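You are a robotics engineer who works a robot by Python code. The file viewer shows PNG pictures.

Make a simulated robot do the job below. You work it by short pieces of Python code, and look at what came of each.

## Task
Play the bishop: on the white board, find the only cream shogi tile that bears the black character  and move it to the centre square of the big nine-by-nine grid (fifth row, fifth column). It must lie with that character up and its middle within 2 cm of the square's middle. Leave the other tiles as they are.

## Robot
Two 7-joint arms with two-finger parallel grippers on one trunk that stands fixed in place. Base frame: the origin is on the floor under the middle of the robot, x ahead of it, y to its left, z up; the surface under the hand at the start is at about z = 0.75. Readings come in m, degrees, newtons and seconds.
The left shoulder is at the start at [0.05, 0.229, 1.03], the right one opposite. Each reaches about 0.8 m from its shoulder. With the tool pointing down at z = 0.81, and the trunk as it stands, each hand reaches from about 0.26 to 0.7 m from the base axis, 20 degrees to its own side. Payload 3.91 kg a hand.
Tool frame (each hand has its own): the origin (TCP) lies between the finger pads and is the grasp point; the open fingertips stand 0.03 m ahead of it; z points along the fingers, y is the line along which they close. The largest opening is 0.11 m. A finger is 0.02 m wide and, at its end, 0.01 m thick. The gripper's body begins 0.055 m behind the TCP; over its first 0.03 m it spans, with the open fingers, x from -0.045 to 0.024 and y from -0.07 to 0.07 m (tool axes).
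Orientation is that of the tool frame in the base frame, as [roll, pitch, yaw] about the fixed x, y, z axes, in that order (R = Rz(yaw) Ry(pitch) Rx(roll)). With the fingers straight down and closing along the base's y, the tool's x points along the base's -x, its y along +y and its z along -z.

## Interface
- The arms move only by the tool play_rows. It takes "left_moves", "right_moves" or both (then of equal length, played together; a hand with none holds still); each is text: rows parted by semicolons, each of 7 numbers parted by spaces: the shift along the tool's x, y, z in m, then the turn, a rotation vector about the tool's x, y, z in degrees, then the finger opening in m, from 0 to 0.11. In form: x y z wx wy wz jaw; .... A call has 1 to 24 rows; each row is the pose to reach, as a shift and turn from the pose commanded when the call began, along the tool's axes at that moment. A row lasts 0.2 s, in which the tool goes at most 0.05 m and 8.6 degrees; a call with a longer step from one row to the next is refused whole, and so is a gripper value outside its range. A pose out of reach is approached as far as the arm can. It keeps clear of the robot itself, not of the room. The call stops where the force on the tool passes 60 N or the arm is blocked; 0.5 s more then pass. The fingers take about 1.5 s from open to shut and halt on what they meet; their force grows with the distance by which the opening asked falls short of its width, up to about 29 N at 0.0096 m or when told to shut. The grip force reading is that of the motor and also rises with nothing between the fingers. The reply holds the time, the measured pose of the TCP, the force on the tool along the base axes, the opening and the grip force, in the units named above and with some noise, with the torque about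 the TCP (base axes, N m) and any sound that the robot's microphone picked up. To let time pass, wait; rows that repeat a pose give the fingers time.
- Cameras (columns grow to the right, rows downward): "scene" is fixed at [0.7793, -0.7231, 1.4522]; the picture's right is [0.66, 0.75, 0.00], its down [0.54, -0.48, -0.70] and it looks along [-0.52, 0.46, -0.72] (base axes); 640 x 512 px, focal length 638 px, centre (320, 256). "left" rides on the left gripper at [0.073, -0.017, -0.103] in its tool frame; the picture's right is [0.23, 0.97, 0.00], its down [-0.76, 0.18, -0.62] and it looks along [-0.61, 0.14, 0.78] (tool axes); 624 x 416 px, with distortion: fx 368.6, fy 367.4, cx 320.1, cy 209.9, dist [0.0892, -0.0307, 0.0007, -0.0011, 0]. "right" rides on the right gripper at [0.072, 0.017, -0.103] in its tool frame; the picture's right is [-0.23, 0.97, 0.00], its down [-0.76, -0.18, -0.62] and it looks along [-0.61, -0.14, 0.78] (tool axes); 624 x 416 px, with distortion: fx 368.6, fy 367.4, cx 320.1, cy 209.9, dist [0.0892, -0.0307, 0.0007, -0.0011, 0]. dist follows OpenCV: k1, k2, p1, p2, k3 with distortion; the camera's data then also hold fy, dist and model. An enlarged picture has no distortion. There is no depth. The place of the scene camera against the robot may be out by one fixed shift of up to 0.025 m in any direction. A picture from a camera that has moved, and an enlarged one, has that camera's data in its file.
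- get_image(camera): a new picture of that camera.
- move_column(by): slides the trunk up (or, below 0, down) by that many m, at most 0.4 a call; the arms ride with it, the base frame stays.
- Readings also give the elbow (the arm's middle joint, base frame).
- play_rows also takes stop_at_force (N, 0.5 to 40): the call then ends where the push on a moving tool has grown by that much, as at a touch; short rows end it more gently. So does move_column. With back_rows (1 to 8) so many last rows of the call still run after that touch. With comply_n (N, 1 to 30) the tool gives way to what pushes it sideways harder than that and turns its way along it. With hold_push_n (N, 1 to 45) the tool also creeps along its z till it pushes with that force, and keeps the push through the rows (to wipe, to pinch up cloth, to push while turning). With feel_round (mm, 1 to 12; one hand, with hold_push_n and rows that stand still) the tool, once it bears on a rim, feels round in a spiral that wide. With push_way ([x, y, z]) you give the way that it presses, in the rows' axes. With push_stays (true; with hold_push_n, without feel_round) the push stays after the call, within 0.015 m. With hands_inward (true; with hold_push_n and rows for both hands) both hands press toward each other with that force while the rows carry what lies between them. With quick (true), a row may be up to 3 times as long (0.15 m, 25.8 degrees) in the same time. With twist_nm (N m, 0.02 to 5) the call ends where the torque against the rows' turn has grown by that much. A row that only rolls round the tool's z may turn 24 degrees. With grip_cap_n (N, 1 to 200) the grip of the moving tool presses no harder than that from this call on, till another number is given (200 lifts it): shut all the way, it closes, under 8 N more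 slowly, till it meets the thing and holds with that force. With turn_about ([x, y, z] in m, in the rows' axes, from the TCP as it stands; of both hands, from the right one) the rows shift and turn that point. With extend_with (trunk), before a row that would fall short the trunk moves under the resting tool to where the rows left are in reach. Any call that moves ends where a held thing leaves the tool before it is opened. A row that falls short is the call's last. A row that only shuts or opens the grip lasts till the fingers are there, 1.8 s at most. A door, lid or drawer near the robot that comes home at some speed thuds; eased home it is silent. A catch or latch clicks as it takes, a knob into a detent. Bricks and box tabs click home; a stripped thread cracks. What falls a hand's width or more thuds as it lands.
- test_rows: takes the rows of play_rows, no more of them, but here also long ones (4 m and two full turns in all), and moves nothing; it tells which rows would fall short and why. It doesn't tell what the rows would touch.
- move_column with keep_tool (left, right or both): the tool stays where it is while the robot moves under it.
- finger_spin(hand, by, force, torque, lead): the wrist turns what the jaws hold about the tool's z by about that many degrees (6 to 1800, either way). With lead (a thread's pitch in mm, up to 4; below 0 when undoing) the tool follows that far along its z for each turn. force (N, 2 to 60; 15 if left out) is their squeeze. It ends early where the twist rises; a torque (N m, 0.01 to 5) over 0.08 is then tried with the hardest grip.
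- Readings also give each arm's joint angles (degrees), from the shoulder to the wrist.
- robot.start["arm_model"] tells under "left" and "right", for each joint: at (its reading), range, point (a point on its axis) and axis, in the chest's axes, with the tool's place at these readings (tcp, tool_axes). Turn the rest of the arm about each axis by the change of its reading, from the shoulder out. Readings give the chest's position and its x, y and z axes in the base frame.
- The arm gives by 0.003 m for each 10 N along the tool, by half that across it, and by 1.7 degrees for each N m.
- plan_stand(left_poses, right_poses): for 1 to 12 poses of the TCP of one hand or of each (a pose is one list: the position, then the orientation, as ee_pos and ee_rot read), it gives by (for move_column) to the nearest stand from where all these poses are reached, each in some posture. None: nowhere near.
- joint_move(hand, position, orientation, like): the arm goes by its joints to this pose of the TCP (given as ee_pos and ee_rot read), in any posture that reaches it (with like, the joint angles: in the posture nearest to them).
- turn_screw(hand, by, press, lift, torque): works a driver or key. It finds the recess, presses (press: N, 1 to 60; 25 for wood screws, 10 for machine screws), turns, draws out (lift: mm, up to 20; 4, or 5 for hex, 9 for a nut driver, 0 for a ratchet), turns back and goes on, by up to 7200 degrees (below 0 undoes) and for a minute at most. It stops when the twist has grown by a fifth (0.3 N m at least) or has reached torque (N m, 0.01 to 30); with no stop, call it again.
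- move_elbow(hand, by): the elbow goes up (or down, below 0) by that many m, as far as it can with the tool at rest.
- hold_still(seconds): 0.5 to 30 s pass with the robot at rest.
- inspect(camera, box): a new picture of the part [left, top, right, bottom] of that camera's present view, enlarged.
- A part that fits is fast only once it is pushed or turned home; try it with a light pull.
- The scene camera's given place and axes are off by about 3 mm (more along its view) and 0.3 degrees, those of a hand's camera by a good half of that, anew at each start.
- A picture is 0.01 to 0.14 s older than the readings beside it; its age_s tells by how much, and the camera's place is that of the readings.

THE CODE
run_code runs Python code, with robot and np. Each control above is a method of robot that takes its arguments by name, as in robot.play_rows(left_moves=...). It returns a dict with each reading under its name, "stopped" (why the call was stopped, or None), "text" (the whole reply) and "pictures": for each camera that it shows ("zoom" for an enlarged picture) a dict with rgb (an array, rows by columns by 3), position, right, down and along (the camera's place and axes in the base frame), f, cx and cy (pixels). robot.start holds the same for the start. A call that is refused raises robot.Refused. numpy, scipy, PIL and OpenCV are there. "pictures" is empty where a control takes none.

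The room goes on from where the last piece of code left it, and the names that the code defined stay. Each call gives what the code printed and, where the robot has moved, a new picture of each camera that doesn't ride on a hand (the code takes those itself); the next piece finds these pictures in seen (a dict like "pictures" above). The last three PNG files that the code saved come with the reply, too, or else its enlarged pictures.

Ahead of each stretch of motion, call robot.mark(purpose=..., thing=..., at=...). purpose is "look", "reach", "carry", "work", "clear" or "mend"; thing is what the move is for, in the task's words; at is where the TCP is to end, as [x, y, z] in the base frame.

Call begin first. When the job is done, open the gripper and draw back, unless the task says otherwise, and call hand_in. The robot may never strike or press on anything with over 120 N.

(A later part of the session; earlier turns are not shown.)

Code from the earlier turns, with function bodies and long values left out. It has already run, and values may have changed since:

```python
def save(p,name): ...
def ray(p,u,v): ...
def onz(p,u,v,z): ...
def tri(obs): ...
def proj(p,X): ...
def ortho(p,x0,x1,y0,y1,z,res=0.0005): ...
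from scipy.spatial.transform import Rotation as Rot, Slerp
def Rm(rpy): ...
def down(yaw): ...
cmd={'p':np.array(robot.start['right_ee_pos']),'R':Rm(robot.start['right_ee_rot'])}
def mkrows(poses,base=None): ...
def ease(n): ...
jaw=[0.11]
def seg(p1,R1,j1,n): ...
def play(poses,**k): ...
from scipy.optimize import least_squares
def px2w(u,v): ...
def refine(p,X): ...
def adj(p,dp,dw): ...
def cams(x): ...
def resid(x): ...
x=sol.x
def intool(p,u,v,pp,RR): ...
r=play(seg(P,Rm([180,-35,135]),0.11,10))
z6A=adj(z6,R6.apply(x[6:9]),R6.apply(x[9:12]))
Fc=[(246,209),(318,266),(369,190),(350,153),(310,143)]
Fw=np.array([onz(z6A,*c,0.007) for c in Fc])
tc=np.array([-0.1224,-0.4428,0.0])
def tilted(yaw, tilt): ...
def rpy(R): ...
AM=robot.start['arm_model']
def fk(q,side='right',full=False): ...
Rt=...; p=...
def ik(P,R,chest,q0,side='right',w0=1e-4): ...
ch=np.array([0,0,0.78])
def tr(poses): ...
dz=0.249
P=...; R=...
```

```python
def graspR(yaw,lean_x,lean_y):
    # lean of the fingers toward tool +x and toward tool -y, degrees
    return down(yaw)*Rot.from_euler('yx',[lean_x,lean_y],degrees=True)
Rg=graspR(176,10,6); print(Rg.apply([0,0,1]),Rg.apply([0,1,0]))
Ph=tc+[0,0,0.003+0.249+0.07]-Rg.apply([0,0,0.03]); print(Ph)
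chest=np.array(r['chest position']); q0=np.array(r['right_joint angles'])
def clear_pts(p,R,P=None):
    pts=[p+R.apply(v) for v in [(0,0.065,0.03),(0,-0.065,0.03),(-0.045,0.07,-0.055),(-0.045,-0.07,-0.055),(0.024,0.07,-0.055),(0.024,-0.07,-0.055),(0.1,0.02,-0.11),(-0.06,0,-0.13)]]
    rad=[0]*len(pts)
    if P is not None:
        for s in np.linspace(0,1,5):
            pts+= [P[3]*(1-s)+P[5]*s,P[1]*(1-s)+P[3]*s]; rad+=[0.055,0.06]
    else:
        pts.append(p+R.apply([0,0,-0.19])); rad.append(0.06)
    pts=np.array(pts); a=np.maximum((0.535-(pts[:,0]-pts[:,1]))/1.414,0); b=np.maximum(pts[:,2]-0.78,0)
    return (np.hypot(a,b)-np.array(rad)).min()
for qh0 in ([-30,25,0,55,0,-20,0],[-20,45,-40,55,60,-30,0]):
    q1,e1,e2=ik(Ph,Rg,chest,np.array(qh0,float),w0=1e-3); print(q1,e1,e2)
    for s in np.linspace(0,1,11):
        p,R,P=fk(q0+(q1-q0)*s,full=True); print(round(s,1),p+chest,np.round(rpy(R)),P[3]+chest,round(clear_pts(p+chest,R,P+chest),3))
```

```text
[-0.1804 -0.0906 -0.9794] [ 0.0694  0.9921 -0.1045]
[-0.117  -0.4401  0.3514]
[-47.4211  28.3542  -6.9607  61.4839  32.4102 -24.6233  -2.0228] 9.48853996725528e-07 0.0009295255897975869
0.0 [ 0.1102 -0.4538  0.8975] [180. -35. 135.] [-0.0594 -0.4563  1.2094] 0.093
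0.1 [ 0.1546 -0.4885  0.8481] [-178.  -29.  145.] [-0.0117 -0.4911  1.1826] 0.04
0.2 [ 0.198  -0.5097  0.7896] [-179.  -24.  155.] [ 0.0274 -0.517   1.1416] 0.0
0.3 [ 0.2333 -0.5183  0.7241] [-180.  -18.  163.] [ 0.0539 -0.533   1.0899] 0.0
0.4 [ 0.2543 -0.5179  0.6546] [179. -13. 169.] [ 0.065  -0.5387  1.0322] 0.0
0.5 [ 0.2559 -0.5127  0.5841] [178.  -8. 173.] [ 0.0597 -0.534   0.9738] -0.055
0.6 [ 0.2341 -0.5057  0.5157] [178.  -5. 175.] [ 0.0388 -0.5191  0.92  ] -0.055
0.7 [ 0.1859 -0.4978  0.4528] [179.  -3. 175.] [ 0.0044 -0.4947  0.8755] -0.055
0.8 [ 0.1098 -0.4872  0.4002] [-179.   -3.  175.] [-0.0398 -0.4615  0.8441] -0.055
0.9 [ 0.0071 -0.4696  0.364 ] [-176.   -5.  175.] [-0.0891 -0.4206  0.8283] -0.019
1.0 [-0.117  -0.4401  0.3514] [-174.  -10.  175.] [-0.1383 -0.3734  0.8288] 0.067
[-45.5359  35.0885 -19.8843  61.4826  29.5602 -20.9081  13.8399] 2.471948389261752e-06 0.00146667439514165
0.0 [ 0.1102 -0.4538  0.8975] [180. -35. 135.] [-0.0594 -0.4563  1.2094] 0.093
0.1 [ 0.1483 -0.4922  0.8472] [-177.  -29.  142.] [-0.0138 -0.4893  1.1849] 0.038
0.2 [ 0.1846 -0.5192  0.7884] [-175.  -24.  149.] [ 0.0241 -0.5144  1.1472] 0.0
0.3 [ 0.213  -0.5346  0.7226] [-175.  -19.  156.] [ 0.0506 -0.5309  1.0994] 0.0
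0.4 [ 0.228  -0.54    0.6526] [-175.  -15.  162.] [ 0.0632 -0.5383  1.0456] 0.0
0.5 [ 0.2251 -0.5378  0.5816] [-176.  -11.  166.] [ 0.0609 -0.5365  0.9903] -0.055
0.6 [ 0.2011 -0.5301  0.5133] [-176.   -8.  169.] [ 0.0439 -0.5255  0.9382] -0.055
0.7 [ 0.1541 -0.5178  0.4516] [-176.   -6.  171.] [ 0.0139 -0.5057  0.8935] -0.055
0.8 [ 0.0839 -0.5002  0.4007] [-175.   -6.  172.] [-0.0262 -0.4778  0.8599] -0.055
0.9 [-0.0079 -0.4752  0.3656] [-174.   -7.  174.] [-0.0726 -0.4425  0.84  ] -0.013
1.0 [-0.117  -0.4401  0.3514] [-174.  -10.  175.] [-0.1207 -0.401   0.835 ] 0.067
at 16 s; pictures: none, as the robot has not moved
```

```python
from scipy.interpolate import PchipInterpolator
from scipy.spatial.transform import RotationSpline
def path(wps,n,j1=None,base=None,j0=None):
    b=base or cmd
    Ps=np.array([b['p']]+[np.array(w[0],float) for w in wps]); Rs=Rot.concatenate([b['R']]+[w[1] for w in wps])
    L=[max(np.linalg.norm(Ps[i+1]-Ps[i])/0.05,np.degrees((Rs[i].inv()*Rs[i+1]).magnitude())/8.6) for i in range(len(wps))]
    t=np.r_[0,np.cumsum(L)]/sum(L)
    f=PchipInterpolator(t,Ps); sl=Slerp(t,Rs)
    v=np.minimum(1,np.minimum(np.arange(1,n+1),np.arange(n,0,-1))/3+0.1); s=np.cumsum(v)/v.sum(); s[-1]=1
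    j0=jaw[0] if j0 is None else j0; j1=j0 if j1 is None else j1
    return [(f(a),sl(min(a,t[-1])),j0+(j1-j0)*a) for a in s]
def steps(poses,base=None):
    b=base or cmd; P=[b['p']]+[p[0] for p in poses]; R=[b['R']]+[p[1] for p in poses]
    return max(np.linalg.norm(P[i+1]-P[i]) for i in range(len(poses))),max(np.degrees((R[i].inv()*R[i+1]).magnitude()) for i in range(len(poses)))
def simq(poses,q,chest,show=True):
    q=np.array(q,float); cl=[]
    for p,R,j in poses:
        q,e1,e2=ik(p,R,chest,q,w0=3e-3); pp,RR,P=fk(q,full=True); c=clear_pts(pp+chest,RR,P+chest); cl.append(c)
        if show: print(np.round(p,3),np.round(q),np.round(P[3]+chest,2),round(e1,3),round(c,3))
    return q,min(cl)
wA=[((-0.08,-0.50,0.86),Rm([180,-30,150])),((-0.2,-0.48,0.72),Rm([180,-28,165])),((-0.19,-0.45,0.52),Rm([-176,-18,173])),(Ph,Rg)]
pa=path(wA,24,0.05); print(steps(pa)); print(tr(pa)); simq(pa,q0,chest)
```

```text
(np.float64(0.03923443941375071), np.float64(2.809195493887588))
right hand would fall short: row 5, 6, 7, 8, 9, 10, 11, 12, 13, 14, 15, 16, 17, 18, 19, 20 (row 5: joint 2, 6 at its end (1 is at the shoulder); short by 0.029 m and 2.0 degrees; another posture of the arm reaches the last pose; with extend_with the robot looks for a place from which the rows are in reach)
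[ 0.094 -0.461  0.9  ] [ 35. 138. -66. 122. 132. -88.  23.] [-0.07 -0.45  1.21] 0.0 0.095
[ 0.065 -0.47   0.898] [ 37. 142. -71. 123. 129. -88.  17.] [-0.09 -0.43  1.22] 0.0 0.094
[ 0.03  -0.481  0.893] [ 40. 146. -78. 123. 125. -87.  10.] [-0.1  -0.42  1.22] 0.0 0.091
[-0.004 -0.49   0.886] [  64.  147.  -84.  124.  110. -103.   12.] [-0.17 -0.41  1.14] 0.0 0.09
[-0.035 -0.496  0.877] [  79.  147.  -89.  121.  100. -115.    9.] [-0.19 -0.41  1.08] 0.012 0.083
[-0.064 -0.499  0.866] [-14. 147. -96. 122. 164. -42. -52.] [ 0.11 -0.41  1.27] 0.007 0.089
[-0.091 -0.5    0.855] [ -11.  146. -101.  124.  161.  -36.  -56.] [ 0.09 -0.42  1.27] 0.0 0.099
[-0.121 -0.498  0.836] [  -9.  142. -107.  124.  159.  -29.  -60.] [ 0.08 -0.44  1.26] 0.0 0.086
[-0.15  -0.494  0.81 ] [  -5.  136. -113.  123.  157.  -22.  -63.] [ 0.06 -0.46  1.24] 0.0 0.074
[-0.176 -0.489  0.781] [  -1.  130. -119.  121.  155.  -15.  -65.] [ 0.04 -0.48  1.21] 0.0 0.073
[-0.193 -0.485  0.75 ] [   3.  123. -124.  119.  154.   -8.  -66.] [ 0.03 -0.5   1.18] 0.0 0.082
[-0.2   -0.48   0.719] [   5.  117. -127.  118.  154.   -1.  -66.] [ 0.03 -0.51  1.15] 0.0 0.086
[-0.2   -0.475  0.688] [  10.  111. -131.  116.  154.    4.  -66.] [ 0.02 -0.52  1.12] 0.0 0.083
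[-0.199 -0.469  0.655] [  16.  105. -137.  114.  153.   10.  -63.] [ 0.02 -0.53  1.09] 0.0 0.077
[-0.197 -0.463  0.619] [  22.   97. -144.  111.  146.   16.  -53.] [ 0.03 -0.54  1.05] 0.0 0.067
[-0.195 -0.458  0.584] [  18.   87. -143.  107.  142.   23.  -43.] [ 0.04 -0.54  1.  ] 0.0 0.051
[-0.192 -0.453  0.549] [  15.   79. -142.  102.  142.   28.  -38.] [ 0.05 -0.53  0.95] 0.0 0.029
[-0.189 -0.45   0.515] [  12.   72. -140.   97.  144.   30.  -36.] [ 0.06 -0.52  0.92] 0.0 0.014
[-0.183 -0.447  0.483] [  10.   66. -138.   91.  145.   31.  -33.] [ 0.06 -0.51  0.89] 0.0 0.004
[-0.172 -0.445  0.451] [   9.   61. -136.   85.  146.   30.  -31.] [ 0.06 -0.49  0.87] 0.0 -0.014
[-0.157 -0.443  0.419] [   8.   56. -135.   78.  147.   29.  -30.] [ 0.06 -0.48  0.84] 0.0 -0.019
[-0.14  -0.441  0.388] [   7.   52. -133.   71.  148.   27.  -29.] [ 0.06 -0.46  0.82] 0.0 -0.015
[-0.125 -0.44   0.365] [   6.   48. -132.   65.  149.   24.  -27.] [ 0.06 -0.45  0.81] 0.0 -0.025
[-0.117 -0.44   0.351] [   6.   46. -131.   61.  148.   23.  -26.] [ 0.06 -0.44  0.8 ] 0.0 -0.027
at 16 s; pictures: scene
```

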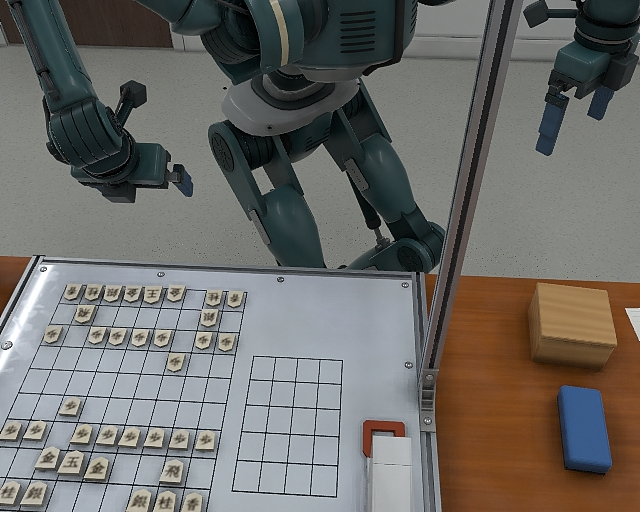

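```python
from scipy.optimize import minimize
def RV(a,th):
    K=np.array([[0,-a[2],a[1]],[a[2],0,-a[0]],[-a[1],a[0],0]]); return np.eye(3)+np.sin(th)*K+(1-np.cos(th))*K@K
_m=AM['right']; _pt=np.array(_m['point']); _ax=np.array(_m['axis']); _ax/=np.linalg.norm(_ax,axis=1)[:,None]; _at=np.array(_m['at']); _T=np.array(_m['tool_axes']).T
def ffk(q):
    R=np.eye(3);t=np.zeros(3);P=[]
    for i in range(7):
        P.append(R@_pt[i]+t); Ri=RV(_ax[i],np.radians(q[i]-_at[i])); t=R@(_pt[i]-Ri@_pt[i])+t; R=R@Ri
    return R@_m['tcp']+t,R@_T,np.array(P)
_G=np.array([(0,0.065,0.03),(0,-0.065,0.03),(-0.045,0.07,-0.055),(-0.045,-0.07,-0.055),(0.024,0.07,-0.055),(0.024,-0.07,-0.055),(0.1,0.02,-0.11),(-0.06,0,-0.13)])
_s=np.linspace(0,1,5)[:,None]
def clr(q,ch):
    p,R,P=ffk(q); p=p+ch;P=P+ch
    pts=np.vstack([p+_G@R.T,P[3]*(1-_s)+P[5]*_s,P[1]*(1-_s)+P[3]*_s]); rad=np.r_[np.zeros(8),np.full(5,.055),np.full(5,.06)]
    a=np.maximum((0.535-(pts[:,0]-pts[:,1]))/1.414,0); b=np.maximum(pts[:,2]-0.79,0)
    tab=(np.hypot(a,b)-rad).min()
    body=(-pts[:13,1]-rad[:13]-0.24).min()
    return tab,body,p
def evalseg(qa,qb,ch,n=11):
    o=[clr(qa+(qb-qa)*s,ch) for s in np.linspace(0,1,n)]
    p=np.array([k[2] for k in o]); d=p[-1]-p[0]; L=np.linalg.norm(d); d/=L
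    a=np.clip((p-p[0])@d,0,L); dev=np.linalg.norm(p-p[0]-a[:,None]*d,axis=1).max()
    return min(k[0] for k in o),min(k[1] for k in o),dev,min(p[0,2],p[-1,2])-p[:,2].min(),np.linalg.norm(np.diff(p,axis=0),axis=1).sum()
lo,hi=np.array(_m['range']).T
qF,e1,e2=ik(Ph,Rg,chest,np.array([-40,45,-40,60,40,-20,20.]),w0=1e-3); print(qF,e1,e2)
def cost(v):
    if (v<lo+6).any() or (v>hi-6).any(): return 1e3
    A=evalseg(q0,v,chest);B=evalseg(v,qF,chest)
    return 30*max(0,0.085-min(A[0],B[0]))+30*max(0,0.06-min(A[1],B[1]))+30*max(0,max(A[2],B[2])-0.13)+30*max(0,max(A[3],B[3])-0.02)+0.5*(A[4]+B[4])+0.002*(np.linalg.norm(v-q0)+np.linalg.norm(qF-v))
best=minimize(cost,np.array([-35,105,-60,100,100,-60,20.]),method='Nelder-Mead',options=dict(maxfev=1500,xatol=0.3,fatol=1e-4))
qV=best.x; print(qV,best.fun,evalseg(q0,qV,chest),evalseg(qV,qF,chest))
for qa,qb in((q0,qV),(qV,qF)):
    for s in np.linspace(0,1,6):
        q=qa+(qb-qa)*s;p,R,P=fk(q,full=True);print(np.round(p+chest,3),np.round(rpy(R)),np.round(P[3]+chest,2),np.round(clr(q,chest)[:2],3))
```

```text
[-43.2952  39.0546 -28.7219  61.4835  25.9274 -18.8055  25.5644] 9.822241801068072e-07 0.0007048977384025027
[-18.021   84.5419 -55.2908  97.7809  87.8821 -63.4217  25.9637] 4.924823524299045 (np.float64(-0.055), np.float64(0.15572366484305544), np.float64(0.065475654407898), np.float64(0.0), np.float64(0.3807936325050113)) (np.float64(-0.055), np.float64(0.12121908306018558), np.float64(0.06414945378307285), np.float64(0.0), np.float64(0.28522637093446723))
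[ 0.11  -0.454  0.898] [180. -35. 135.] [-0.06 -0.46  1.21] [0.083 0.156]
[ 0.121 -0.48   0.839] [-174.  -36.  138.] [-0.01 -0.49  1.19] [0.019 0.18 ]
[ 0.119 -0.495  0.772] [-170.  -38.  142.] [ 0.03 -0.52  1.15] [0.    0.193]
[ 0.098 -0.499  0.7  ] [-168.  -40.  147.] [ 0.06 -0.53  1.09] [-0.003  0.195]
[ 0.058 -0.491  0.63 ] [-168.  -43.  152.] [ 0.06 -0.54  1.04] [-0.055  0.184]
[-0.004 -0.47   0.568] [-170.  -46.  157.] [ 0.05 -0.54  0.98] [-0.055  0.163]
[-0.004 -0.47   0.568] [-170.  -46.  157.] [ 0.05 -0.54  0.98] [-0.055  0.163]
[ 0.002 -0.475  0.501] [-173.  -36.  163.] [ 0.03 -0.52  0.94] [-0.055  0.164]
[-0.003 -0.474  0.445] [-174.  -26.  167.] [-0.   -0.51  0.9 ] [-0.055  0.161]
[-0.023 -0.47   0.401] [-174.  -19.  170.] [-0.03 -0.48  0.87] [-0.031  0.154]
[-0.061 -0.459  0.37 ] [-174.  -13.  172.] [-0.07 -0.45  0.85] [0.012 0.143]
[-0.117 -0.44   0.351] [-174.  -10.  175.] [-0.11 -0.42  0.84] [0.067 0.121]
at 16 s; pictures: none, as the robot has not moved
```

```python
def clr(q,ch):
    p,R,P=ffk(q); p=p+ch;P=P+ch
    pts=np.vstack([p+_G@R.T,P[3]*(1-_s)+P[5]*_s,P[1]*(1-_s)+P[3]*_s]); rad=np.r_[np.zeros(8),np.full(5,.055),np.full(5,.06)]
    a=(0.535-(pts[:,0]-pts[:,1]))/1.414; b=pts[:,2]-0.78
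    sd=np.where((a>0)&(b>0),np.hypot(a,b),np.maximum(a,b))
    return (sd-rad).min(),(-pts[:13,1]-rad[:13]-0.24).min(),p
qF,e1,e2=ik(Ph,Rg,chest,np.array([-48,25,0,60,40,-25,-5.]),w0=1e-3); print(qF,e1,e2,clr(qF,chest))
def cost(v):
    pen=np.maximum(0,lo+6-v).sum()+np.maximum(0,v-hi+6).sum()
    A=evalseg(q0,v,chest);B=evalseg(v,qF,chest)
    return pen+30*max(0,0.075-A[0])+30*max(0,0.075-B[0])+30*max(0,0.06-min(A[1],B[1]))+30*max(0,max(A[2],B[2])-0.14)+30*max(0,max(A[3],B[3])-0.02)+0.5*(A[4]+B[4])+0.002*(np.linalg.norm(v-q0)+np.linalg.norm(qF-v))
res=[]
for st in ([-50,105,-60,100,100,-60,20.],[-40,80,-70,115,100,-60,20.],[-55,60,-30,120,60,-60,20.],[-30,110,-100,120,120,-50,0.]):
    b=minimize(cost,np.array(st),method='Powell',options=dict(maxfev=700,xtol=0.05,ftol=1e-3)); res.append((b.fun,b.x)); print(np.round(b.x),b.fun)
qV=min(res,key=lambda k:k[0])[1]; print(np.round(evalseg(q0,qV,chest,31),3),np.round(evalseg(qV,qF,chest,31),3))
for qa,qb in((q0,qV),(qV,qF)):
    for s in np.linspace(0,1,6):
        q=qa+(qb-qa)*s;p,R,P=fk(q,full=True);print(np.round(p+chest,3),np.round(rpy(R)),np.round(P[3]+chest,2),np.round(clr(q,chest)[:2],3))
```

```text
[-47.6592  25.7278  -2.3214  61.4831  32.7733 -26.0907  -7.3801] 2.0752412686050178e-07 0.0001440554728058275 (np.float64(0.06670155836713235), np.float64(0.06718658903227803), array([-0.117 , -0.4401,  0.3514]))
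[-59. 105. -65. 123.  56. -56.  13.] 5.693246728927377
[ -60.   93.  -82.  135.   11. -109.   26.] 3.6652841314551208
[ -60.   97.  -73.  138.   26. -108.   33.] 3.8766663459235486
[-28. 113. -97. 126. 123. -20.   8.] 5.8627556686912445
[-0.003  0.06   0.058  0.02   0.372] [0.062 0.06  0.071 0.    0.565]
[ 0.11  -0.454  0.898] [180. -35. 135.] [-0.06 -0.46  1.21] [0.093 0.156]
[ 0.021 -0.491  0.852] [-147.  -51.  133.] [ 0.01 -0.49  1.2 ] [0.042 0.184]
[-0.054 -0.53   0.845] [-110.  -68.  123.] [ 0.07 -0.51  1.16] [0.025 0.186]
[-0.111 -0.556  0.848] [-31. -82.  68.] [ 0.09 -0.53  1.11] [0.002 0.149]
[-0.163 -0.558  0.851] [ 68. -72. -13.] [ 0.08 -0.54  1.06] [0.055 0.106]
[-0.217 -0.528  0.865] [ 99. -57. -31.] [ 0.05 -0.54  1.02] [0.109 0.06 ]
[-0.217 -0.528  0.865] [ 99. -57. -31.] [ 0.05 -0.54  1.02] [0.109 0.06 ]
[-0.248 -0.497  0.717] [126. -60. -71.] [-0.01 -0.53  0.98] [0.097 0.06 ]
[-0.228 -0.456  0.578] [ 153.  -53. -111.] [-0.06 -0.51  0.94] [0.076 0.064]
[-0.175 -0.428  0.468] [ 170.  -40. -141.] [-0.1  -0.47  0.9 ] [0.078 0.083]
[-0.126 -0.427  0.394] [ 179.  -24. -164.] [-0.13 -0.42  0.86] [0.07  0.103]
[-0.117 -0.44   0.351] [-174.  -10.  175.] [-0.14 -0.36  0.83] [0.067 0.067]
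at 16 s; pictures: none, as the robot has not moved
```

```python
def clr(q,ch):
    p,R,P=ffk(q); p=p+ch;P=P+ch
    pts=np.vstack([p+_G@R.T,P[3]*(1-_s)+P[5]*_s,P[1]*(1-_s)+P[3]*_s]); rad=np.r_[np.zeros(8),np.full(5,.055),np.full(5,.06)]
    a=(0.535-(pts[:,0]-pts[:,1]))/1.414; b=np.abs(pts[:,2]-0.69)-0.07
    sd=np.where((a>0)&(b>0),np.hypot(a,b),np.maximum(a,b))
    return (sd-rad).min(),(-pts[:13,1]-rad[:13]-0.24).min(),p
qFs=[ik(Ph,Rg,chest,np.array(s,float),w0=1e-3)[0] for s in([-48,25,0,60,40,-25,-5],[-45,35,-20,60,30,-20,14],[-40,45,-45,60,20,-15,45])]
def mkcost(qF):
    def cost(v):
        pen=np.maximum(0,lo+5-v).sum()+np.maximum(0,v-hi+5).sum()
        A=evalseg(q0,v,chest);B=evalseg(v,qF,chest)
        return pen+30*max(0,0.07-A[0])+30*max(0,0.07-B[0])+30*max(0,0.05-min(A[1],B[1]))+30*max(0,max(A[2],B[2])-0.14)+30*max(0,max(A[3],B[3])-0.02)+0.5*(A[4]+B[4])+0.002*(np.linalg.norm(v-q0)+np.linalg.norm(qF-v))
    return cost
import time;t0=time.time()
res=[]
for qf in qFs[:2]:
  for st in ([-58,125,-90,125,90,-80,20.],[-60,93,-82,135,60,-90,26.],[-20,135,-110,125,110,-80,20.]):
    b=minimize(mkcost(qf),np.array(st),method='Powell',options=dict(maxfev=600,xtol=0.05,ftol=1e-3)); res.append((b.fun,b.x,qf)); print(np.round(b.x),b.fun,time.time()-t0)
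_,qV,qF=min(res,key=lambda k:k[0]); print(qV,qF,np.round(evalseg(q0,qV,chest,31),3),np.round(evalseg(qV,qF,chest,31),3))
for qa,qb in((q0,qV),(qV,qF)):
    for s in np.linspace(0,1,6):
        q=qa+(qb-qa)*s;p,R,P=fk(q,full=True);print(np.round(p+chest,3),np.round(R.apply([0,0,1]),2),np.round(P[3]+chest,2),np.round(P[5]+chest,2),np.round(clr(q,chest)[:2],3))
```

```text
[-60. 119. -93. 139. 106. -81.  14.] 2.581714090796543 2.6778576374053955
[-60. 113. -98. 139.  63. -92.  12.] 2.1525673939413332 4.845344543457031
[ -33.  113. -113.  139.  106. -110.   52.] 2.608369746107942 10.257697343826294
[-58. 117. -91. 139. 101. -83.  14.] 2.643967061814422 12.97910761833191
[-61. 117. -90. 139.  77. -92.  21.] 2.4256273296704 15.882928371429443
[ -25.  115. -118.  132.  109. -102.   22.] 3.05673689938646 18.246767282485962
[-60.2289 113.2767 -97.7046 139.      62.9103 -91.7603  11.9506] [-47.6592  25.7278  -2.3214  61.4831  32.7733 -26.0907  -7.3801] [0.068 0.113 0.129 0.037 0.496] [0.056 0.067 0.141 0.    0.861]
[ 0.11  -0.454  0.898] [-0.4   0.41 -0.82] [-0.06 -0.46  1.21] [ 0.19 -0.53  1.05] [0.113 0.156]
[ 0.013 -0.462  0.861] [-0.79  0.29 -0.53] [ 0.01 -0.47  1.22] [ 0.16 -0.52  0.96] [0.076 0.159]
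[-0.087 -0.47   0.879] [-0.98  0.14 -0.11] [ 0.07 -0.49  1.2 ] [ 0.1 -0.5  0.9] [0.077 0.164]
[-0.164 -0.476  0.94 ] [-0.95 -0.03  0.31] [ 0.11 -0.5   1.17] [ 0.02 -0.47  0.88] [0.071 0.162]
[-0.206 -0.48   1.025] [-0.76 -0.21  0.62] [ 0.13 -0.51  1.12] [-0.06 -0.44  0.91] [0.13  0.145]
[-0.212 -0.479  1.117] [-0.51 -0.38  0.77] [ 0.14 -0.52  1.08] [-0.12 -0.41  0.97] [0.206 0.113]
[-0.212 -0.479  1.117] [-0.51 -0.38  0.77] [ 0.14 -0.52  1.08] [-0.12 -0.41  0.97] [0.206 0.113]
[-0.304 -0.492  0.9  ] [-0.87 -0.4   0.3 ] [ 0.06 -0.54  1.03] [-0.14 -0.42  0.84] [0.126 0.121]
[-0.293 -0.45   0.672] [-0.94 -0.24 -0.26] [-0.01 -0.53  0.97] [-0.12 -0.41  0.72] [0.073 0.11 ]
[-0.206 -0.414  0.499] [-0.72 -0.06 -0.7 ] [-0.07 -0.49  0.92] [-0.07 -0.4   0.63] [0.057 0.088]
[-0.122 -0.42   0.399] [-0.39 -0.01 -0.92] [-0.12 -0.44  0.87] [-0.05 -0.42  0.57] [0.07  0.101]
[-0.117 -0.44   0.351] [-0.18 -0.09 -0.98] [-0.14 -0.36  0.83] [-0.08 -0.42  0.54] [0.105 0.067]
at 16 s; pictures: none, as the robot has not moved
```

```python
def segcost(qa,qb,n=9,m=0.07):
    o=[clr(qa+(qb-qa)*s,chest) for s in np.linspace(0,1,n)]
    p=np.array([k[2] for k in o]); t=np.array([k[0] for k in o]); b=np.array([k[1] for k in o])
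    return 3000*(np.maximum(0,m-t)**2).sum()+3000*(np.maximum(0,0.06-b)**2).sum()+1.0*np.linalg.norm(np.diff(p,axis=0),axis=1).sum()+0.003*np.linalg.norm(qb-qa)
qF=qFs[0]
def cost2(v):
    a=v[:7]*100;b=v[7:]*100
    return segcost(q0,a)+segcost(a,b)+segcost(b,qF)
res=[];t0=time.time()
for st in ([-10,130,-85,125,130,-50,10,-55,80,-55,120,70,-40,0.],[0,135,-90,125,120,-70,20,-58,85,-60,120,50,-50,10.]):
    b=minimize(cost2,np.array(st)/100,method='L-BFGS-B',bounds=[((l+5)/100,(h-5)/100) for l,h in zip(lo,hi)]*2,options=dict(maxiter=60,eps=1e-5)); res.append((b.fun,b.x*100)); print(np.round(b.x*100),b.fun,time.time()-t0)
v=min(res,key=lambda k:k[0])[1]; qV1,qV2=v[:7],v[7:]
for qa,qb in((q0,qV1),(qV1,qV2),(qV2,qF)):
    print(np.round(evalseg(qa,qb,chest,31),3))
    for s in np.linspace(0,1,5):
        q=qa+(qb-qa)*s;p,R,P=fk(q,full=True);print(np.round(p+chest,3),np.round(R.apply([0,0,1]),2),np.round(P[3]+chest,2),np.round(P[5]+chest,2),np.round(clr(q,chest)[:2],3))
```

```text
[-25. 129. -86. 139.  99. -58.  -1. -61.  83. -61. 124.  35. -63. -10.] 1.8310999880717573 22.30532169342041
[-26. 134. -76. 139.  94. -65.   7. -61.  89. -70. 131.  26. -70.  13.] 1.8473660836083878 45.39383935928345
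[0.066 0.105 0.058 0.05  0.313]
[ 0.11  -0.454  0.898] [-0.4   0.41 -0.82] [-0.06 -0.46  1.21] [ 0.19 -0.53  1.05] [0.113 0.156]
[ 0.049 -0.453  0.852] [-0.62  0.33 -0.71] [-0.01 -0.46  1.22] [ 0.17 -0.52  0.99] [0.084 0.15 ]
[-0.025 -0.446  0.834] [-0.8   0.26 -0.54] [ 0.04 -0.47  1.22] [ 0.13 -0.5   0.94] [0.07  0.139]
[-0.102 -0.434  0.845] [-0.91  0.21 -0.35] [ 0.09 -0.48  1.21] [ 0.07 -0.47  0.91] [0.078 0.124]
[-0.169 -0.414  0.884] [-0.97  0.18 -0.15] [ 0.13 -0.48  1.19] [ 0.02 -0.45  0.91] [0.106 0.105]
[0.07  0.06  0.039 0.    0.231]
[-0.169 -0.414  0.884] [-0.97  0.18 -0.15] [ 0.13 -0.48  1.19] [ 0.02 -0.45  0.91] [0.106 0.105]
[-0.193 -0.44   0.846] [-0.99 -0.01 -0.12] [ 0.12 -0.51  1.13] [-0.   -0.44  0.87] [0.075 0.117]
[-0.219 -0.445  0.797] [-0.97 -0.15 -0.17] [ 0.1  -0.53  1.07] [-0.03 -0.42  0.83] [0.074 0.116]
[-0.249 -0.43   0.747] [-0.93 -0.22 -0.29] [ 0.06 -0.54  1.03] [-0.07 -0.39  0.8 ] [0.088 0.093]
[-0.281 -0.398  0.705] [-0.88 -0.23 -0.42] [ 0.01 -0.53  0.99] [-0.11 -0.35  0.78] [0.109 0.06 ]
[0.069 0.06  0.043 0.    0.426]
[-0.281 -0.398  0.705] [-0.88 -0.23 -0.42] [ 0.01 -0.53  0.99] [-0.11 -0.35  0.78] [0.109 0.06 ]
[-0.22  -0.381  0.558] [-0.71 -0.09 -0.7 ] [-0.05 -0.51  0.95] [-0.08 -0.36  0.69] [0.076 0.061]
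[-0.144 -0.39   0.454] [-0.48 -0.02 -0.87] [-0.09 -0.47  0.9 ] [-0.05 -0.39  0.62] [0.071 0.066]
[-0.099 -0.42   0.39 ] [-0.28 -0.03 -0.96] [-0.13 -0.42  0.86] [-0.05 -0.41  0.57] [0.072 0.098]
[-0.117 -0.44   0.351] [-0.18 -0.09 -0.98] [-0.14 -0.36  0.83] [-0.08 -0.42  0.54] [0.105 0.067]
at 16 s; pictures: none, as the robot has not moved
```

```python
def cost3(v):
    a=v[:7]*100;b=v[7:]*100
    z=np.array([ffk(q0+(a-q0)*s)[0][2] for s in np.linspace(0,1,9)])
    return cost2(v)+3000*max(0,min(z[0],z[-1])-z.min()-0.02)**2
b=minimize(cost3,v/100,method='L-BFGS-B',bounds=[((l+6)/100,(h-6)/100) for l,h in zip(lo,hi)]*2,options=dict(maxiter=40,eps=1e-5))
v=b.x*100; qV1,qV2=v[:7],v[7:]; print(np.round(v))
for qa,qb in((q0,qV1),(qV1,qV2),(qV2,qF)):
    print(np.round(evalseg(qa,qb,chest,31),3), fk(qb)[0]+chest, rpy(fk(qb)[1]))
lc={'p':np.array(r['left_ee_pos']),'R':Rm(r['left_ee_rot'])}
lpath=path([((0.41,0.05,0.994),lc['R'])],4,0.11,base=lc,j0=0.11)
print(robot.test_rows(left_moves=mkrows(lpath,lc))['text'])
```

```text
[-12. 137. -86. 138.  98. -52.  -0. -60.  89. -70. 130.  22. -69.  -7.]
[0.069 0.145 0.041 0.018 0.253] [-0.119  -0.4519  0.8494] [178.32644428022883, -61.77553143979345, 176.2565837584668]
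[0.068 0.06  0.04  0.    0.211] [-0.2753 -0.4319  0.7443] [117.04253529619606, -20.851346682401548, -73.74261156832118]
[0.069 0.06  0.041 0.    0.459] [-0.117  -0.4401  0.3514] [-173.90826740812187, -9.944626808447271, 174.94407396211557]
every row is in reach
at 16 s; pictures: scene
```

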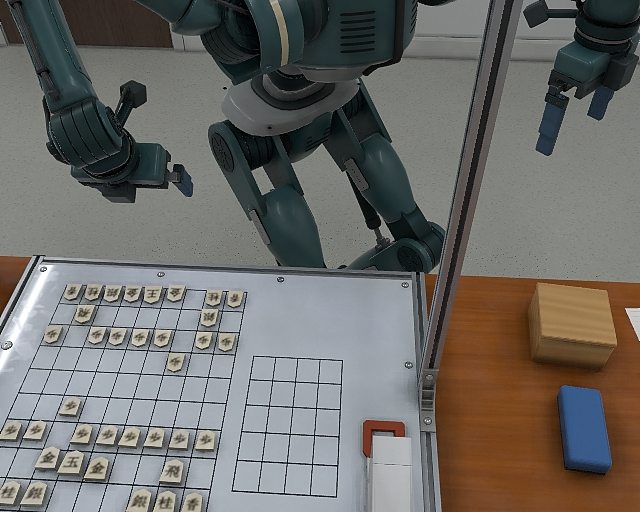

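```python
def jm(q,ch=None):
    global r
    ch=np.array(r['chest position']) if ch is None else ch
    p,R=fk(q)
    r=robot.joint_move(hand='right',position=(p+ch).tolist(),orientation=rpy(R),like=[float(a) for a in q])
    cmd['p']=p+ch; cmd['R']=R
    print(r['stopped'],{k:v for k,v in r.items() if k.startswith('right') or k in('clock','chest position','heard')}, 'heard' in r['text'])
    return r
robot.mark(purpose='mend',thing='bishop tile on the floor: take the arm down behind the table edge',at=(fk(qV1)[0]+chest).tolist())
jm(qV1); print(np.round(qV1,1))
```

```text
None {'clock': 18.3, 'right_ee_pos': [-0.119, -0.4511, 0.85], 'right_ee_rot': [177.9, -61.6, 176.7], 'right_contact_force': [0.2, 0.3, 0.4], 'right_moment': [-0.03, -0.04, 0.02], 'right_finger_gap': 0.11, 'right_gripper_force': 0.0, 'right_joint angles': [-11.8, 136.7, -86.2, 138.1, 98.0, -52.3, -0.5], 'right_elbow': [0.0978, -0.4562, 1.238], 'chest position': [0.0, 0.0007, 1.0292]} False
[-12.4 136.7 -85.9 138.   98.3 -52.1  -0.4]
at 18 s; pictures: scene
```

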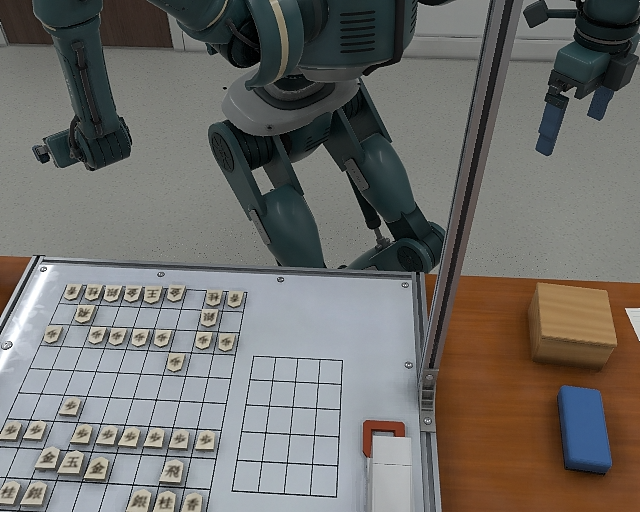

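```python
robot.mark(purpose='mend',thing='bishop tile on the floor: take the arm down behind the table edge',at=Ph.tolist())
jm(qV2); print(np.round(qV2,1))
if r['stopped'] is None and np.abs(np.array(r['right_joint angles'])-qV2).max()<6:
    jm(qF); print(np.round(qF,1))
h7=robot.get_image(camera='right')['pictures']['right']; R7=Rm(r['right_ee_rot']); save(h7,'h7.png')
print(proj(h7,tc))
```

```text
None {'clock': 20.6, 'right_ee_pos': [-0.2756, -0.4316, 0.7436], 'right_ee_rot': [117.3, -20.7, -73.8], 'right_contact_force': [-0.6, 0.4, -0.3], 'right_moment': [0.0, 0.02, 0.02], 'right_finger_gap': 0.11, 'right_gripper_force': 0.0, 'right_joint angles': [-49.2, 88.6, -81.0, 130.1, 21.3, -68.5, -6.6], 'right_elbow': [0.0302, -0.5409, 1.0065], 'chest position': [0.0005, -0.0005, 1.0275]} False
[-60.   88.5 -69.9 129.9  21.8 -68.5  -7.2]
[[-169.0674  332.2467]]
at 21 s; pictures: scene, h7.png
```

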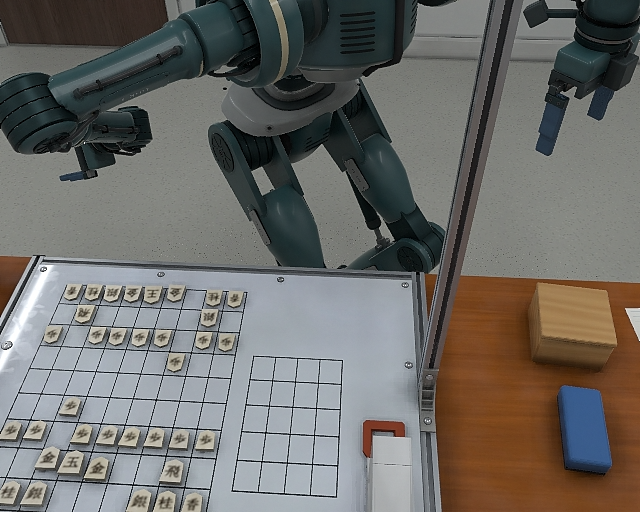

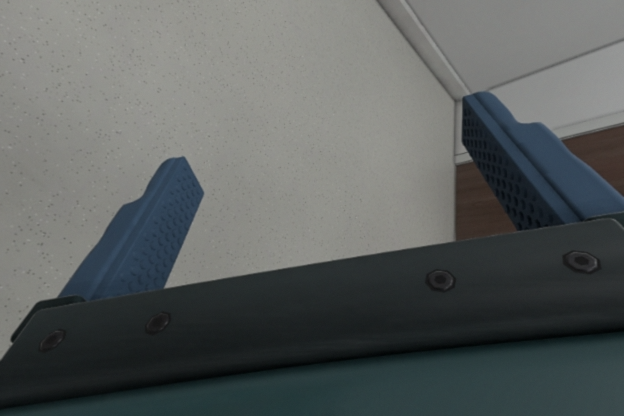

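```python
qn=np.array(r['right_joint angles'])
e=evalseg(qn,qF,chest,31); print(np.round(e,3))
if e[0]>0.05:
    jm(qF); print(np.round(qF,1))
    h7=robot.get_image(camera='right')['pictures']['right']; R7=Rm(r['right_ee_rot']); save(h7,'h7.png')
    u=proj(h7,tc)[0]; print(u)
    z7=robot.inspect(camera='right',box=[int(u[0]-45),int(u[1]-30),int(u[0]+45),int(u[1]+30)])['pictures']['zoom']; save(z7,'z7.png')
```

```text
[0.066 0.057 0.061 0.    0.486]
None {'clock': 23.4, 'right_ee_pos': [-0.1169, -0.4413, 0.3505], 'right_ee_rot': [-174.1, -9.9, 175.1], 'right_contact_force': [0.2, -0.2, 0.9], 'right_moment': [-0.03, -0.02, -0.01], 'right_finger_gap': 0.11, 'right_gripper_force': 0.0, 'right_joint angles': [-47.4, 27.0, -4.3, 61.1, 33.6, -25.2, -6.1], 'right_elbow': [-0.1378, -0.3676, 0.8256], 'chest position': [0.0005, -0.0005, 1.027]} False
[-47.7  25.7  -2.3  61.5  32.8 -26.1  -7.4]
[360.4974  47.5344]
at 23 s; pictures: scene, h7.png, z7.png
```

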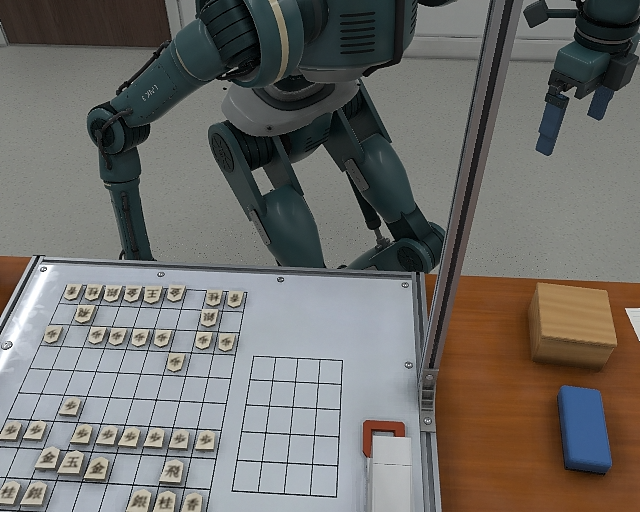

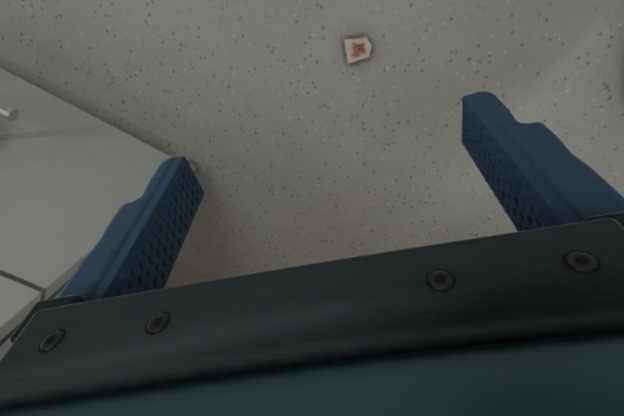

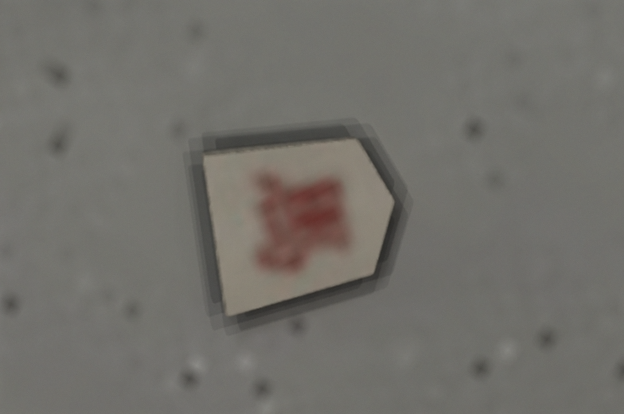

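```python
def hadj(p,R): return adj(p,R.apply(x[6:9]),R.apply(x[9:12]))
h7A=hadj(h7,R7); z7A=hadj(z7,R7)
F7=[(204,156),(226,316),(374,274),(394,202),(358,139)]
Fw=np.array([onz(z7A,*c,zz) for c,zz in zip(F7,[.008,.008,.006,.0055,.006])]); print(Fw,np.linalg.norm(Fw[0]-Fw[1]))
bm=(Fw[0]+Fw[1])/2; d=Fw[3]-bm; print('mid',(bm+Fw[3])/2,'heading',np.degrees(np.arctan2(d[1],d[0])),np.linalg.norm(d))
for u,v in[(195,165),(0,68),(100,120)]: print('cabinet',onz(h7A,u,v,0.0),onz(h7A,u,v,0.04))
for z in(0.1,0.2,0.3): print('handle',onz(h7A,12,114,z))
print(r['trunk travel left (down, up)'])
```

```text
[[-0.1345 -0.4583  0.008 ]
 [-0.1102 -0.461   0.008 ]
 [-0.1096 -0.4364  0.006 ]
 [-0.1192 -0.4309  0.0055]
 [-0.1299 -0.4342  0.006 ]] 0.02445634695312353
mid [-0.1208 -0.4453  0.0068] heading 83.84917012866059 0.02906678725611035
cabinet [-0.0365 -0.7055  0.    ] [-0.0479 -0.68    0.04  ]
cabinet [-0.2185 -0.8954  0.    ] [-0.2141 -0.8534  0.04  ]
cabinet [-0.1273 -0.805   0.    ] [-0.1308 -0.7708  0.04  ]
handle [-0.1654 -0.8128  0.1   ]
handle [-0.166  -0.7016  0.2   ]
handle [-0.1667 -0.5904  0.3   ]
[-0.248, 0.255]
at 23 s; pictures: none, as the robot has not moved
```

```python
robot.mark(purpose='mend',thing='bishop tile on the floor: left hand off the table, then sink the trunk',at=[-0.117,-0.441,0.103])
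lc={'p':np.array(r['left_ee_pos']),'R':Rm(r['left_ee_rot'])}
lpath=path([((0.41,0.05,lc['p'][2]),lc['R'])],4,0.11,base=lc,j0=0.11)
rp_=[(cmd['p'],cmd['R'],j) for j in (0.095,0.08,0.065,0.05)]
r=robot.play_rows(left_moves=mkrows(lpath,lc),right_moves=mkrows(rp_)); jaw[0]=0.05
print(r['stopped'],r['left_ee_pos'],r['trunk travel left (down, up)'])
r=robot.move_column(by=r['trunk travel left (down, up)'][0])
print(r['text'])
h8=robot.get_image(camera='right')['pictures']['right']; R8=Rm(r['right_ee_rot']); save(h8,'h8.png')
u=proj(h8,[-0.1208,-0.4453,0.007])[0]; print(u)
z8=robot.inspect(camera='right',box=[int(u[0]-75),max(0,int(u[1]-50)),int(u[0]+75),max(0,int(u[1]-50))+100])['pictures']['zoom']; save(z8,'z8.png')
```

```text
None [0.4085, 0.0486, 0.9947] [-0.248, 0.255]
clock: 28.6
left_ee_pos: [0.4095, 0.0498, 0.7476]
left_ee_rot: [-180.0, 0.0, 180.0]
left_contact_force: [-0.4, 0.6, 0.8]
left_moment: [-0.02, 0.01, 0.0]
left_finger_gap: 0.11
left_gripper_force: 0.0
left_joint angles: [107.1, 22.8, -82.0, 97.7, -72.1, 102.0, -102.1]
left_elbow: [0.3341, 0.3309, 0.8679]
right_ee_pos: [-0.1156, -0.4402, 0.1028]
right_ee_rot: [-173.9, -10.1, 175.1]
right_contact_force: [0.3, 1.3, -0.3]
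right_moment: [0.0, 0.01, -0.01]
right_finger_gap: 0.0508
right_gripper_force: 0.1
right_joint angles: [-47.7, 26.2, -3.0, 61.6, 32.5, -26.1, -6.4]
right_elbow: [-0.1414, -0.3665, 0.5747]
trunk travel left (down, up): [0.0, 0.503]
chest position: [-0.0007, -0.0001, 0.7793]
chest axes: [[1.0, 0.0, 0.0], [0.0, 1.0, 0.0], [0.0, 0.0, 1.0]]
[338.3954 108.7194]
at 29 s; pictures: scene, h8.png, z8.png
```

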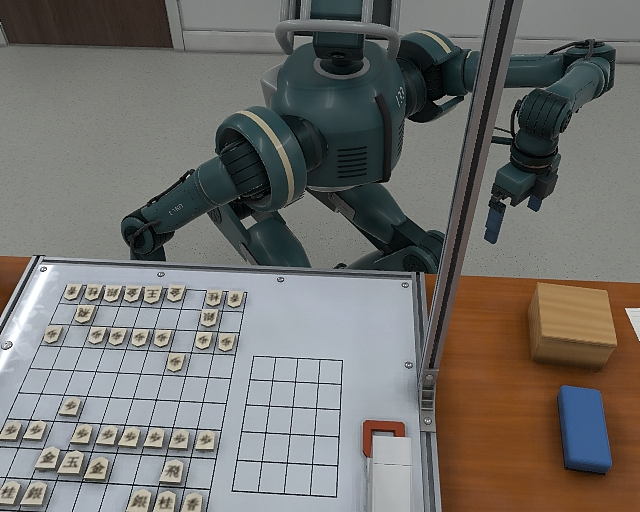

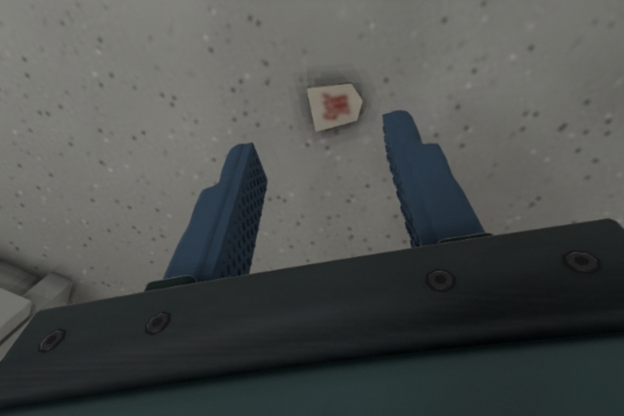

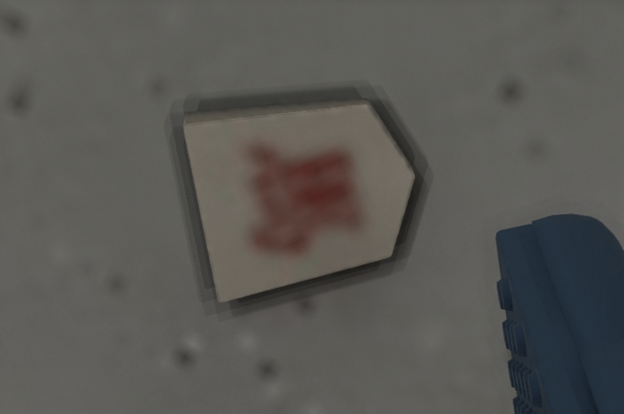

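```python
z8A=hadj(z8,R8)
F8=[(183,124),(219,303),(392,257),(415,177),(369,104)]
Fw=np.array([onz(z8A,*c,zz) for c,zz in zip(F8,[.008,.008,.006,.0055,.006])]); print(Fw,np.linalg.norm(Fw[0]-Fw[1]))
bm=(Fw[0]+Fw[1])/2; d=Fw[3]-bm; tm=(bm+Fw[3])/2; print('mid',tm,'heading',np.degrees(np.arctan2(d[1],d[0])),np.linalg.norm(d), np.degrees(np.arctan2(*(Fw[1]-Fw[0])[1::-1])))
chest=np.array(r['chest position']); qn=np.array(r['right_joint angles'])
pf,Rf=fk(qn); dfk=np.array(r['right_ee_pos'])-(pf+chest); print('fk err',dfk)
sh=chest+[0.05,-0.229,0]
def tipcorners(P,R,gap):
    return np.array([P+R.apply([a,b*(gap/2+t),0.03]) for b in(-1,1) for t in (0,0.005) for a in(-0.009,0.009)])
for lx in (5,8,12):
  for ly in (0,4,6,8,10):
    R=graspR(174,lx,ly); P=np.array([tm[0],tm[1],0.003])-R.apply([0,0,0.03]); P[2]+=0.0003-tipcorners(P,R,0.036)[:,2].min()
    W=P-R.apply([0,0,0.19])
    print(lx,ly,'margin mm',round((0.6114-np.linalg.norm(W-sh))*1000,1),'tip z outer/inner',np.round([(P+R.apply([0,b*0.0145,0.03]))[2]*1000 for b in(-1,1)],1))
```

```text
[[-0.1354 -0.4597  0.008 ]
 [-0.1108 -0.4623  0.008 ]
 [-0.1106 -0.4376  0.006 ]
 [-0.1202 -0.4321  0.0055]
 [-0.131  -0.4356  0.006 ]] 0.02465889560020362
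mid [-0.1216 -0.4465  0.0068] heading 84.2328829917861 0.02921310925473218 -5.999766978398704
fk err [0.0025 0.0013 0.0004]
5 0 margin mm -8.1 tip z outer/inner [1.1 1.1]
5 4 margin mm -1.5 tip z outer/inner [3.7 1.7]
5 6 margin mm 1.3 tip z outer/inner [5. 2.]
5 8 margin mm 3.8 tip z outer/inner [6.3 2.3]
5 10 margin mm 5.9 tip z outer/inner [7.6 2.5]
8 0 margin mm -6.6 tip z outer/inner [1.6 1.6]
8 4 margin mm 0.0 tip z outer/inner [4.2 2.1]
8 6 margin mm 2.8 tip z outer/inner [5.5 2.4]
8 8 margin mm 5.3 tip z outer/inner [6.8 2.7]
8 10 margin mm 7.4 tip z outer/inner [8. 3.]
12 0 margin mm -5.8 tip z outer/inner [2.2 2.2]
12 4 margin mm 0.8 tip z outer/inner [4.8 2.8]
12 6 margin mm 3.5 tip z outer/inner [6.1 3. ]
12 8 margin mm 6.0 tip z outer/inner [7.4 3.3]
12 10 margin mm 8.1 tip z outer/inner [8.7 3.6]
at 29 s; pictures: none, as the robot has not moved
```

```python
ax_=np.array([np.cos(np.radians(84.1)),np.sin(np.radians(84.1)),0])
def floorpose(c,lx,ly,gap,zc=0.0005,yaw=174.1):
    R=graspR(yaw,lx,ly); P=np.array([c[0],c[1],0.003])-R.apply([0,0,0.03]); P[2]+=zc-tipcorners(P,R,gap)[:,2].min()
    return P,R
PA,RA=floorpose(tm,7,6,0.038)
PB,RB=floorpose(tm+0.04*ax_,5,1,0.038)
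print(PA,PB,0.6114-np.linalg.norm(PA-RA.apply([0,0,.19])-sh),0.6114-np.linalg.norm(PB-RB.apply([0,0,.19])-sh))
print(cmd['p'],rpy(cmd['R']))
cmd['p']=np.array(r['right_ee_pos']); 
print(tr([(PA+[0,0,0.012],RA,0.038),(PA,RA,0.038),(PB,RB,0.038),(PB+[0,0,0.05],RB,0.03)]))
for dzz in (0.002,0.004,0.008,0.012):
    print(dzz,tr([(PA-[0,0,dzz],RA,0.038)]))
for dd in (0.06,0.08):
    P_,R_=floorpose(tm+dd*ax_,3,0,0.038); print(dd,tr([(PA,RA,0.038),(P_,R_,0.038)]))
```

```text
[-0.1177 -0.4438  0.0337] [-0.1149 -0.4065  0.0316] 0.0026771095988465943 0.007655902598526776
[-0.1165 -0.4412  0.3501] [-173.90826740812187, -9.944626808447271, 174.94407396211557]
every row is in reach
0.002 every row is in reach
0.004 right hand would fall short: row 1 (row 1: the arm is stretched; short by 0.008 m and 0.0 degrees; no clear posture reaches the last pose from here; with extend_with the robot looks for a place from which the rows are in reach)
0.008 right hand would fall short: row 1 (row 1: the arm is stretched; short by 0.007 m and 0.0 degrees; no clear posture reaches the last pose from here; with extend_with the robot looks for a place from which the rows are in reach)
0.012 right hand would fall short: row 1 (row 1: the arm is stretched; short by 0.015 m and 1.0 degrees; no clear posture reaches the last pose from here; with extend_with the robot looks for a place from which the rows are in reach)
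0.06 every row is in reach
0.08 every row is in reach
at 29 s; pictures: scene
```

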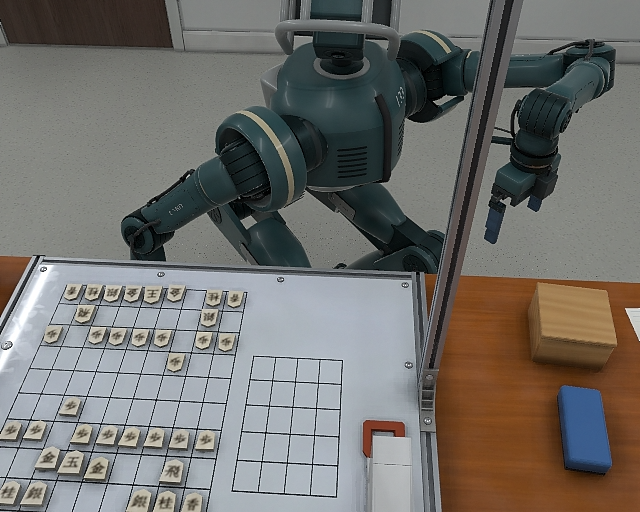

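```python
robot.mark(purpose='mend',thing='bishop tile on the floor: reach around it',at=PA.tolist())
r=play(seg(PA+[0,0,0.012],RA,0.038,6))
def look(name,box=(215,60,440,210)):
    z=robot.inspect(camera='right',box=list(box))['pictures']['zoom']; save(z,name+'.png')
    return hadj(z,Rm(r['right_ee_rot']))
z9=look('z9'); print(cmd['p'],rpy(cmd['R']),r['chest position']); print(proj(z9,Fw))
```

```text
None {'clock': 30.1, 'right_ee_pos': [-0.119, -0.4433, 0.0453], 'right_ee_rot': [-173.8, -7.1, 173.5], 'right_contact_force': [-0.2, -0.6, -0.9], 'right_moment': [0.01, 0.0, -0.02], 'right_finger_gap': 0.0375, 'right_gripper_force': 0.0, 'right_joint angles': [-29.6, 25.1, -19.9, 30.6, 71.6, -10.0, -36.7], 'right_elbow': [-0.074, -0.3527, 0.5238], "right joints allow a turn about the tool's z of": [180.0, -360.0]}
[-0.1177 -0.4438  0.0457] [-173.955273422387, -6.961462918900928, 173.3646787530886] [-0.0007, -0.0001, 0.7793]
[[198.8216 162.0746]
 [239.5648 309.2579]
 [389.2826 268.0731]
 [407.5578 201.0532]
 [364.3268 140.4475]]
at 30 s; pictures: scene, z9.png
```

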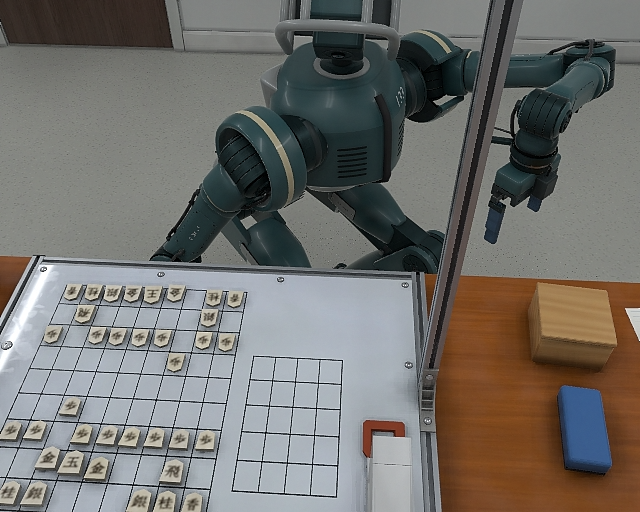

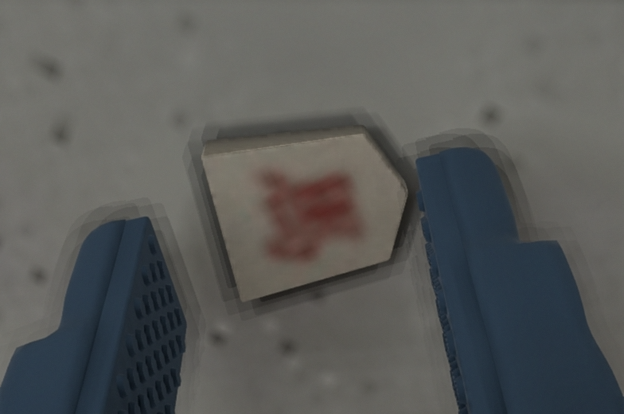

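```python
robot.mark(purpose='mend',thing='bishop tile on the floor: reach around it',at=PA.tolist())
poses=[(PA+[0,0,d_],RA,0.038) for d_ in (0.009,0.006,0.004,0.0025,0.0012,0.0)]
r=play(poses,stop_at_force=3)
z10=look('z10'); print(cmd['p'],r['chest position'],tipcorners(np.array(r['right_ee_pos']),Rm(r['right_ee_rot']),0.038)[:,2])
```

```text
None {'clock': 31.7, 'right_ee_pos': [-0.119, -0.4453, 0.0328], 'right_ee_rot': [-173.9, -7.1, 173.5], 'right_contact_force': [-0.4, 1.1, -0.6], 'right_moment': [-0.01, 0.0, 0.01], 'right_finger_gap': 0.0375, 'right_gripper_force': 0.0, 'right_joint angles': [-22.4, 20.2, -7.4, 15.7, 94.7, -12.4, -75.7], 'right_elbow': [-0.0421, -0.3351, 0.5052], "right joints allow a turn about the tool's z of": [260.0, -100.0]}
[-0.1177 -0.4438  0.0337] [-0.0007, -0.0001, 0.7793] [ 0.0041  0.0063  0.0046  0.0068  0.0001  0.0023 -0.0004  0.0018]
at 32 s; pictures: scene, z10.png
```

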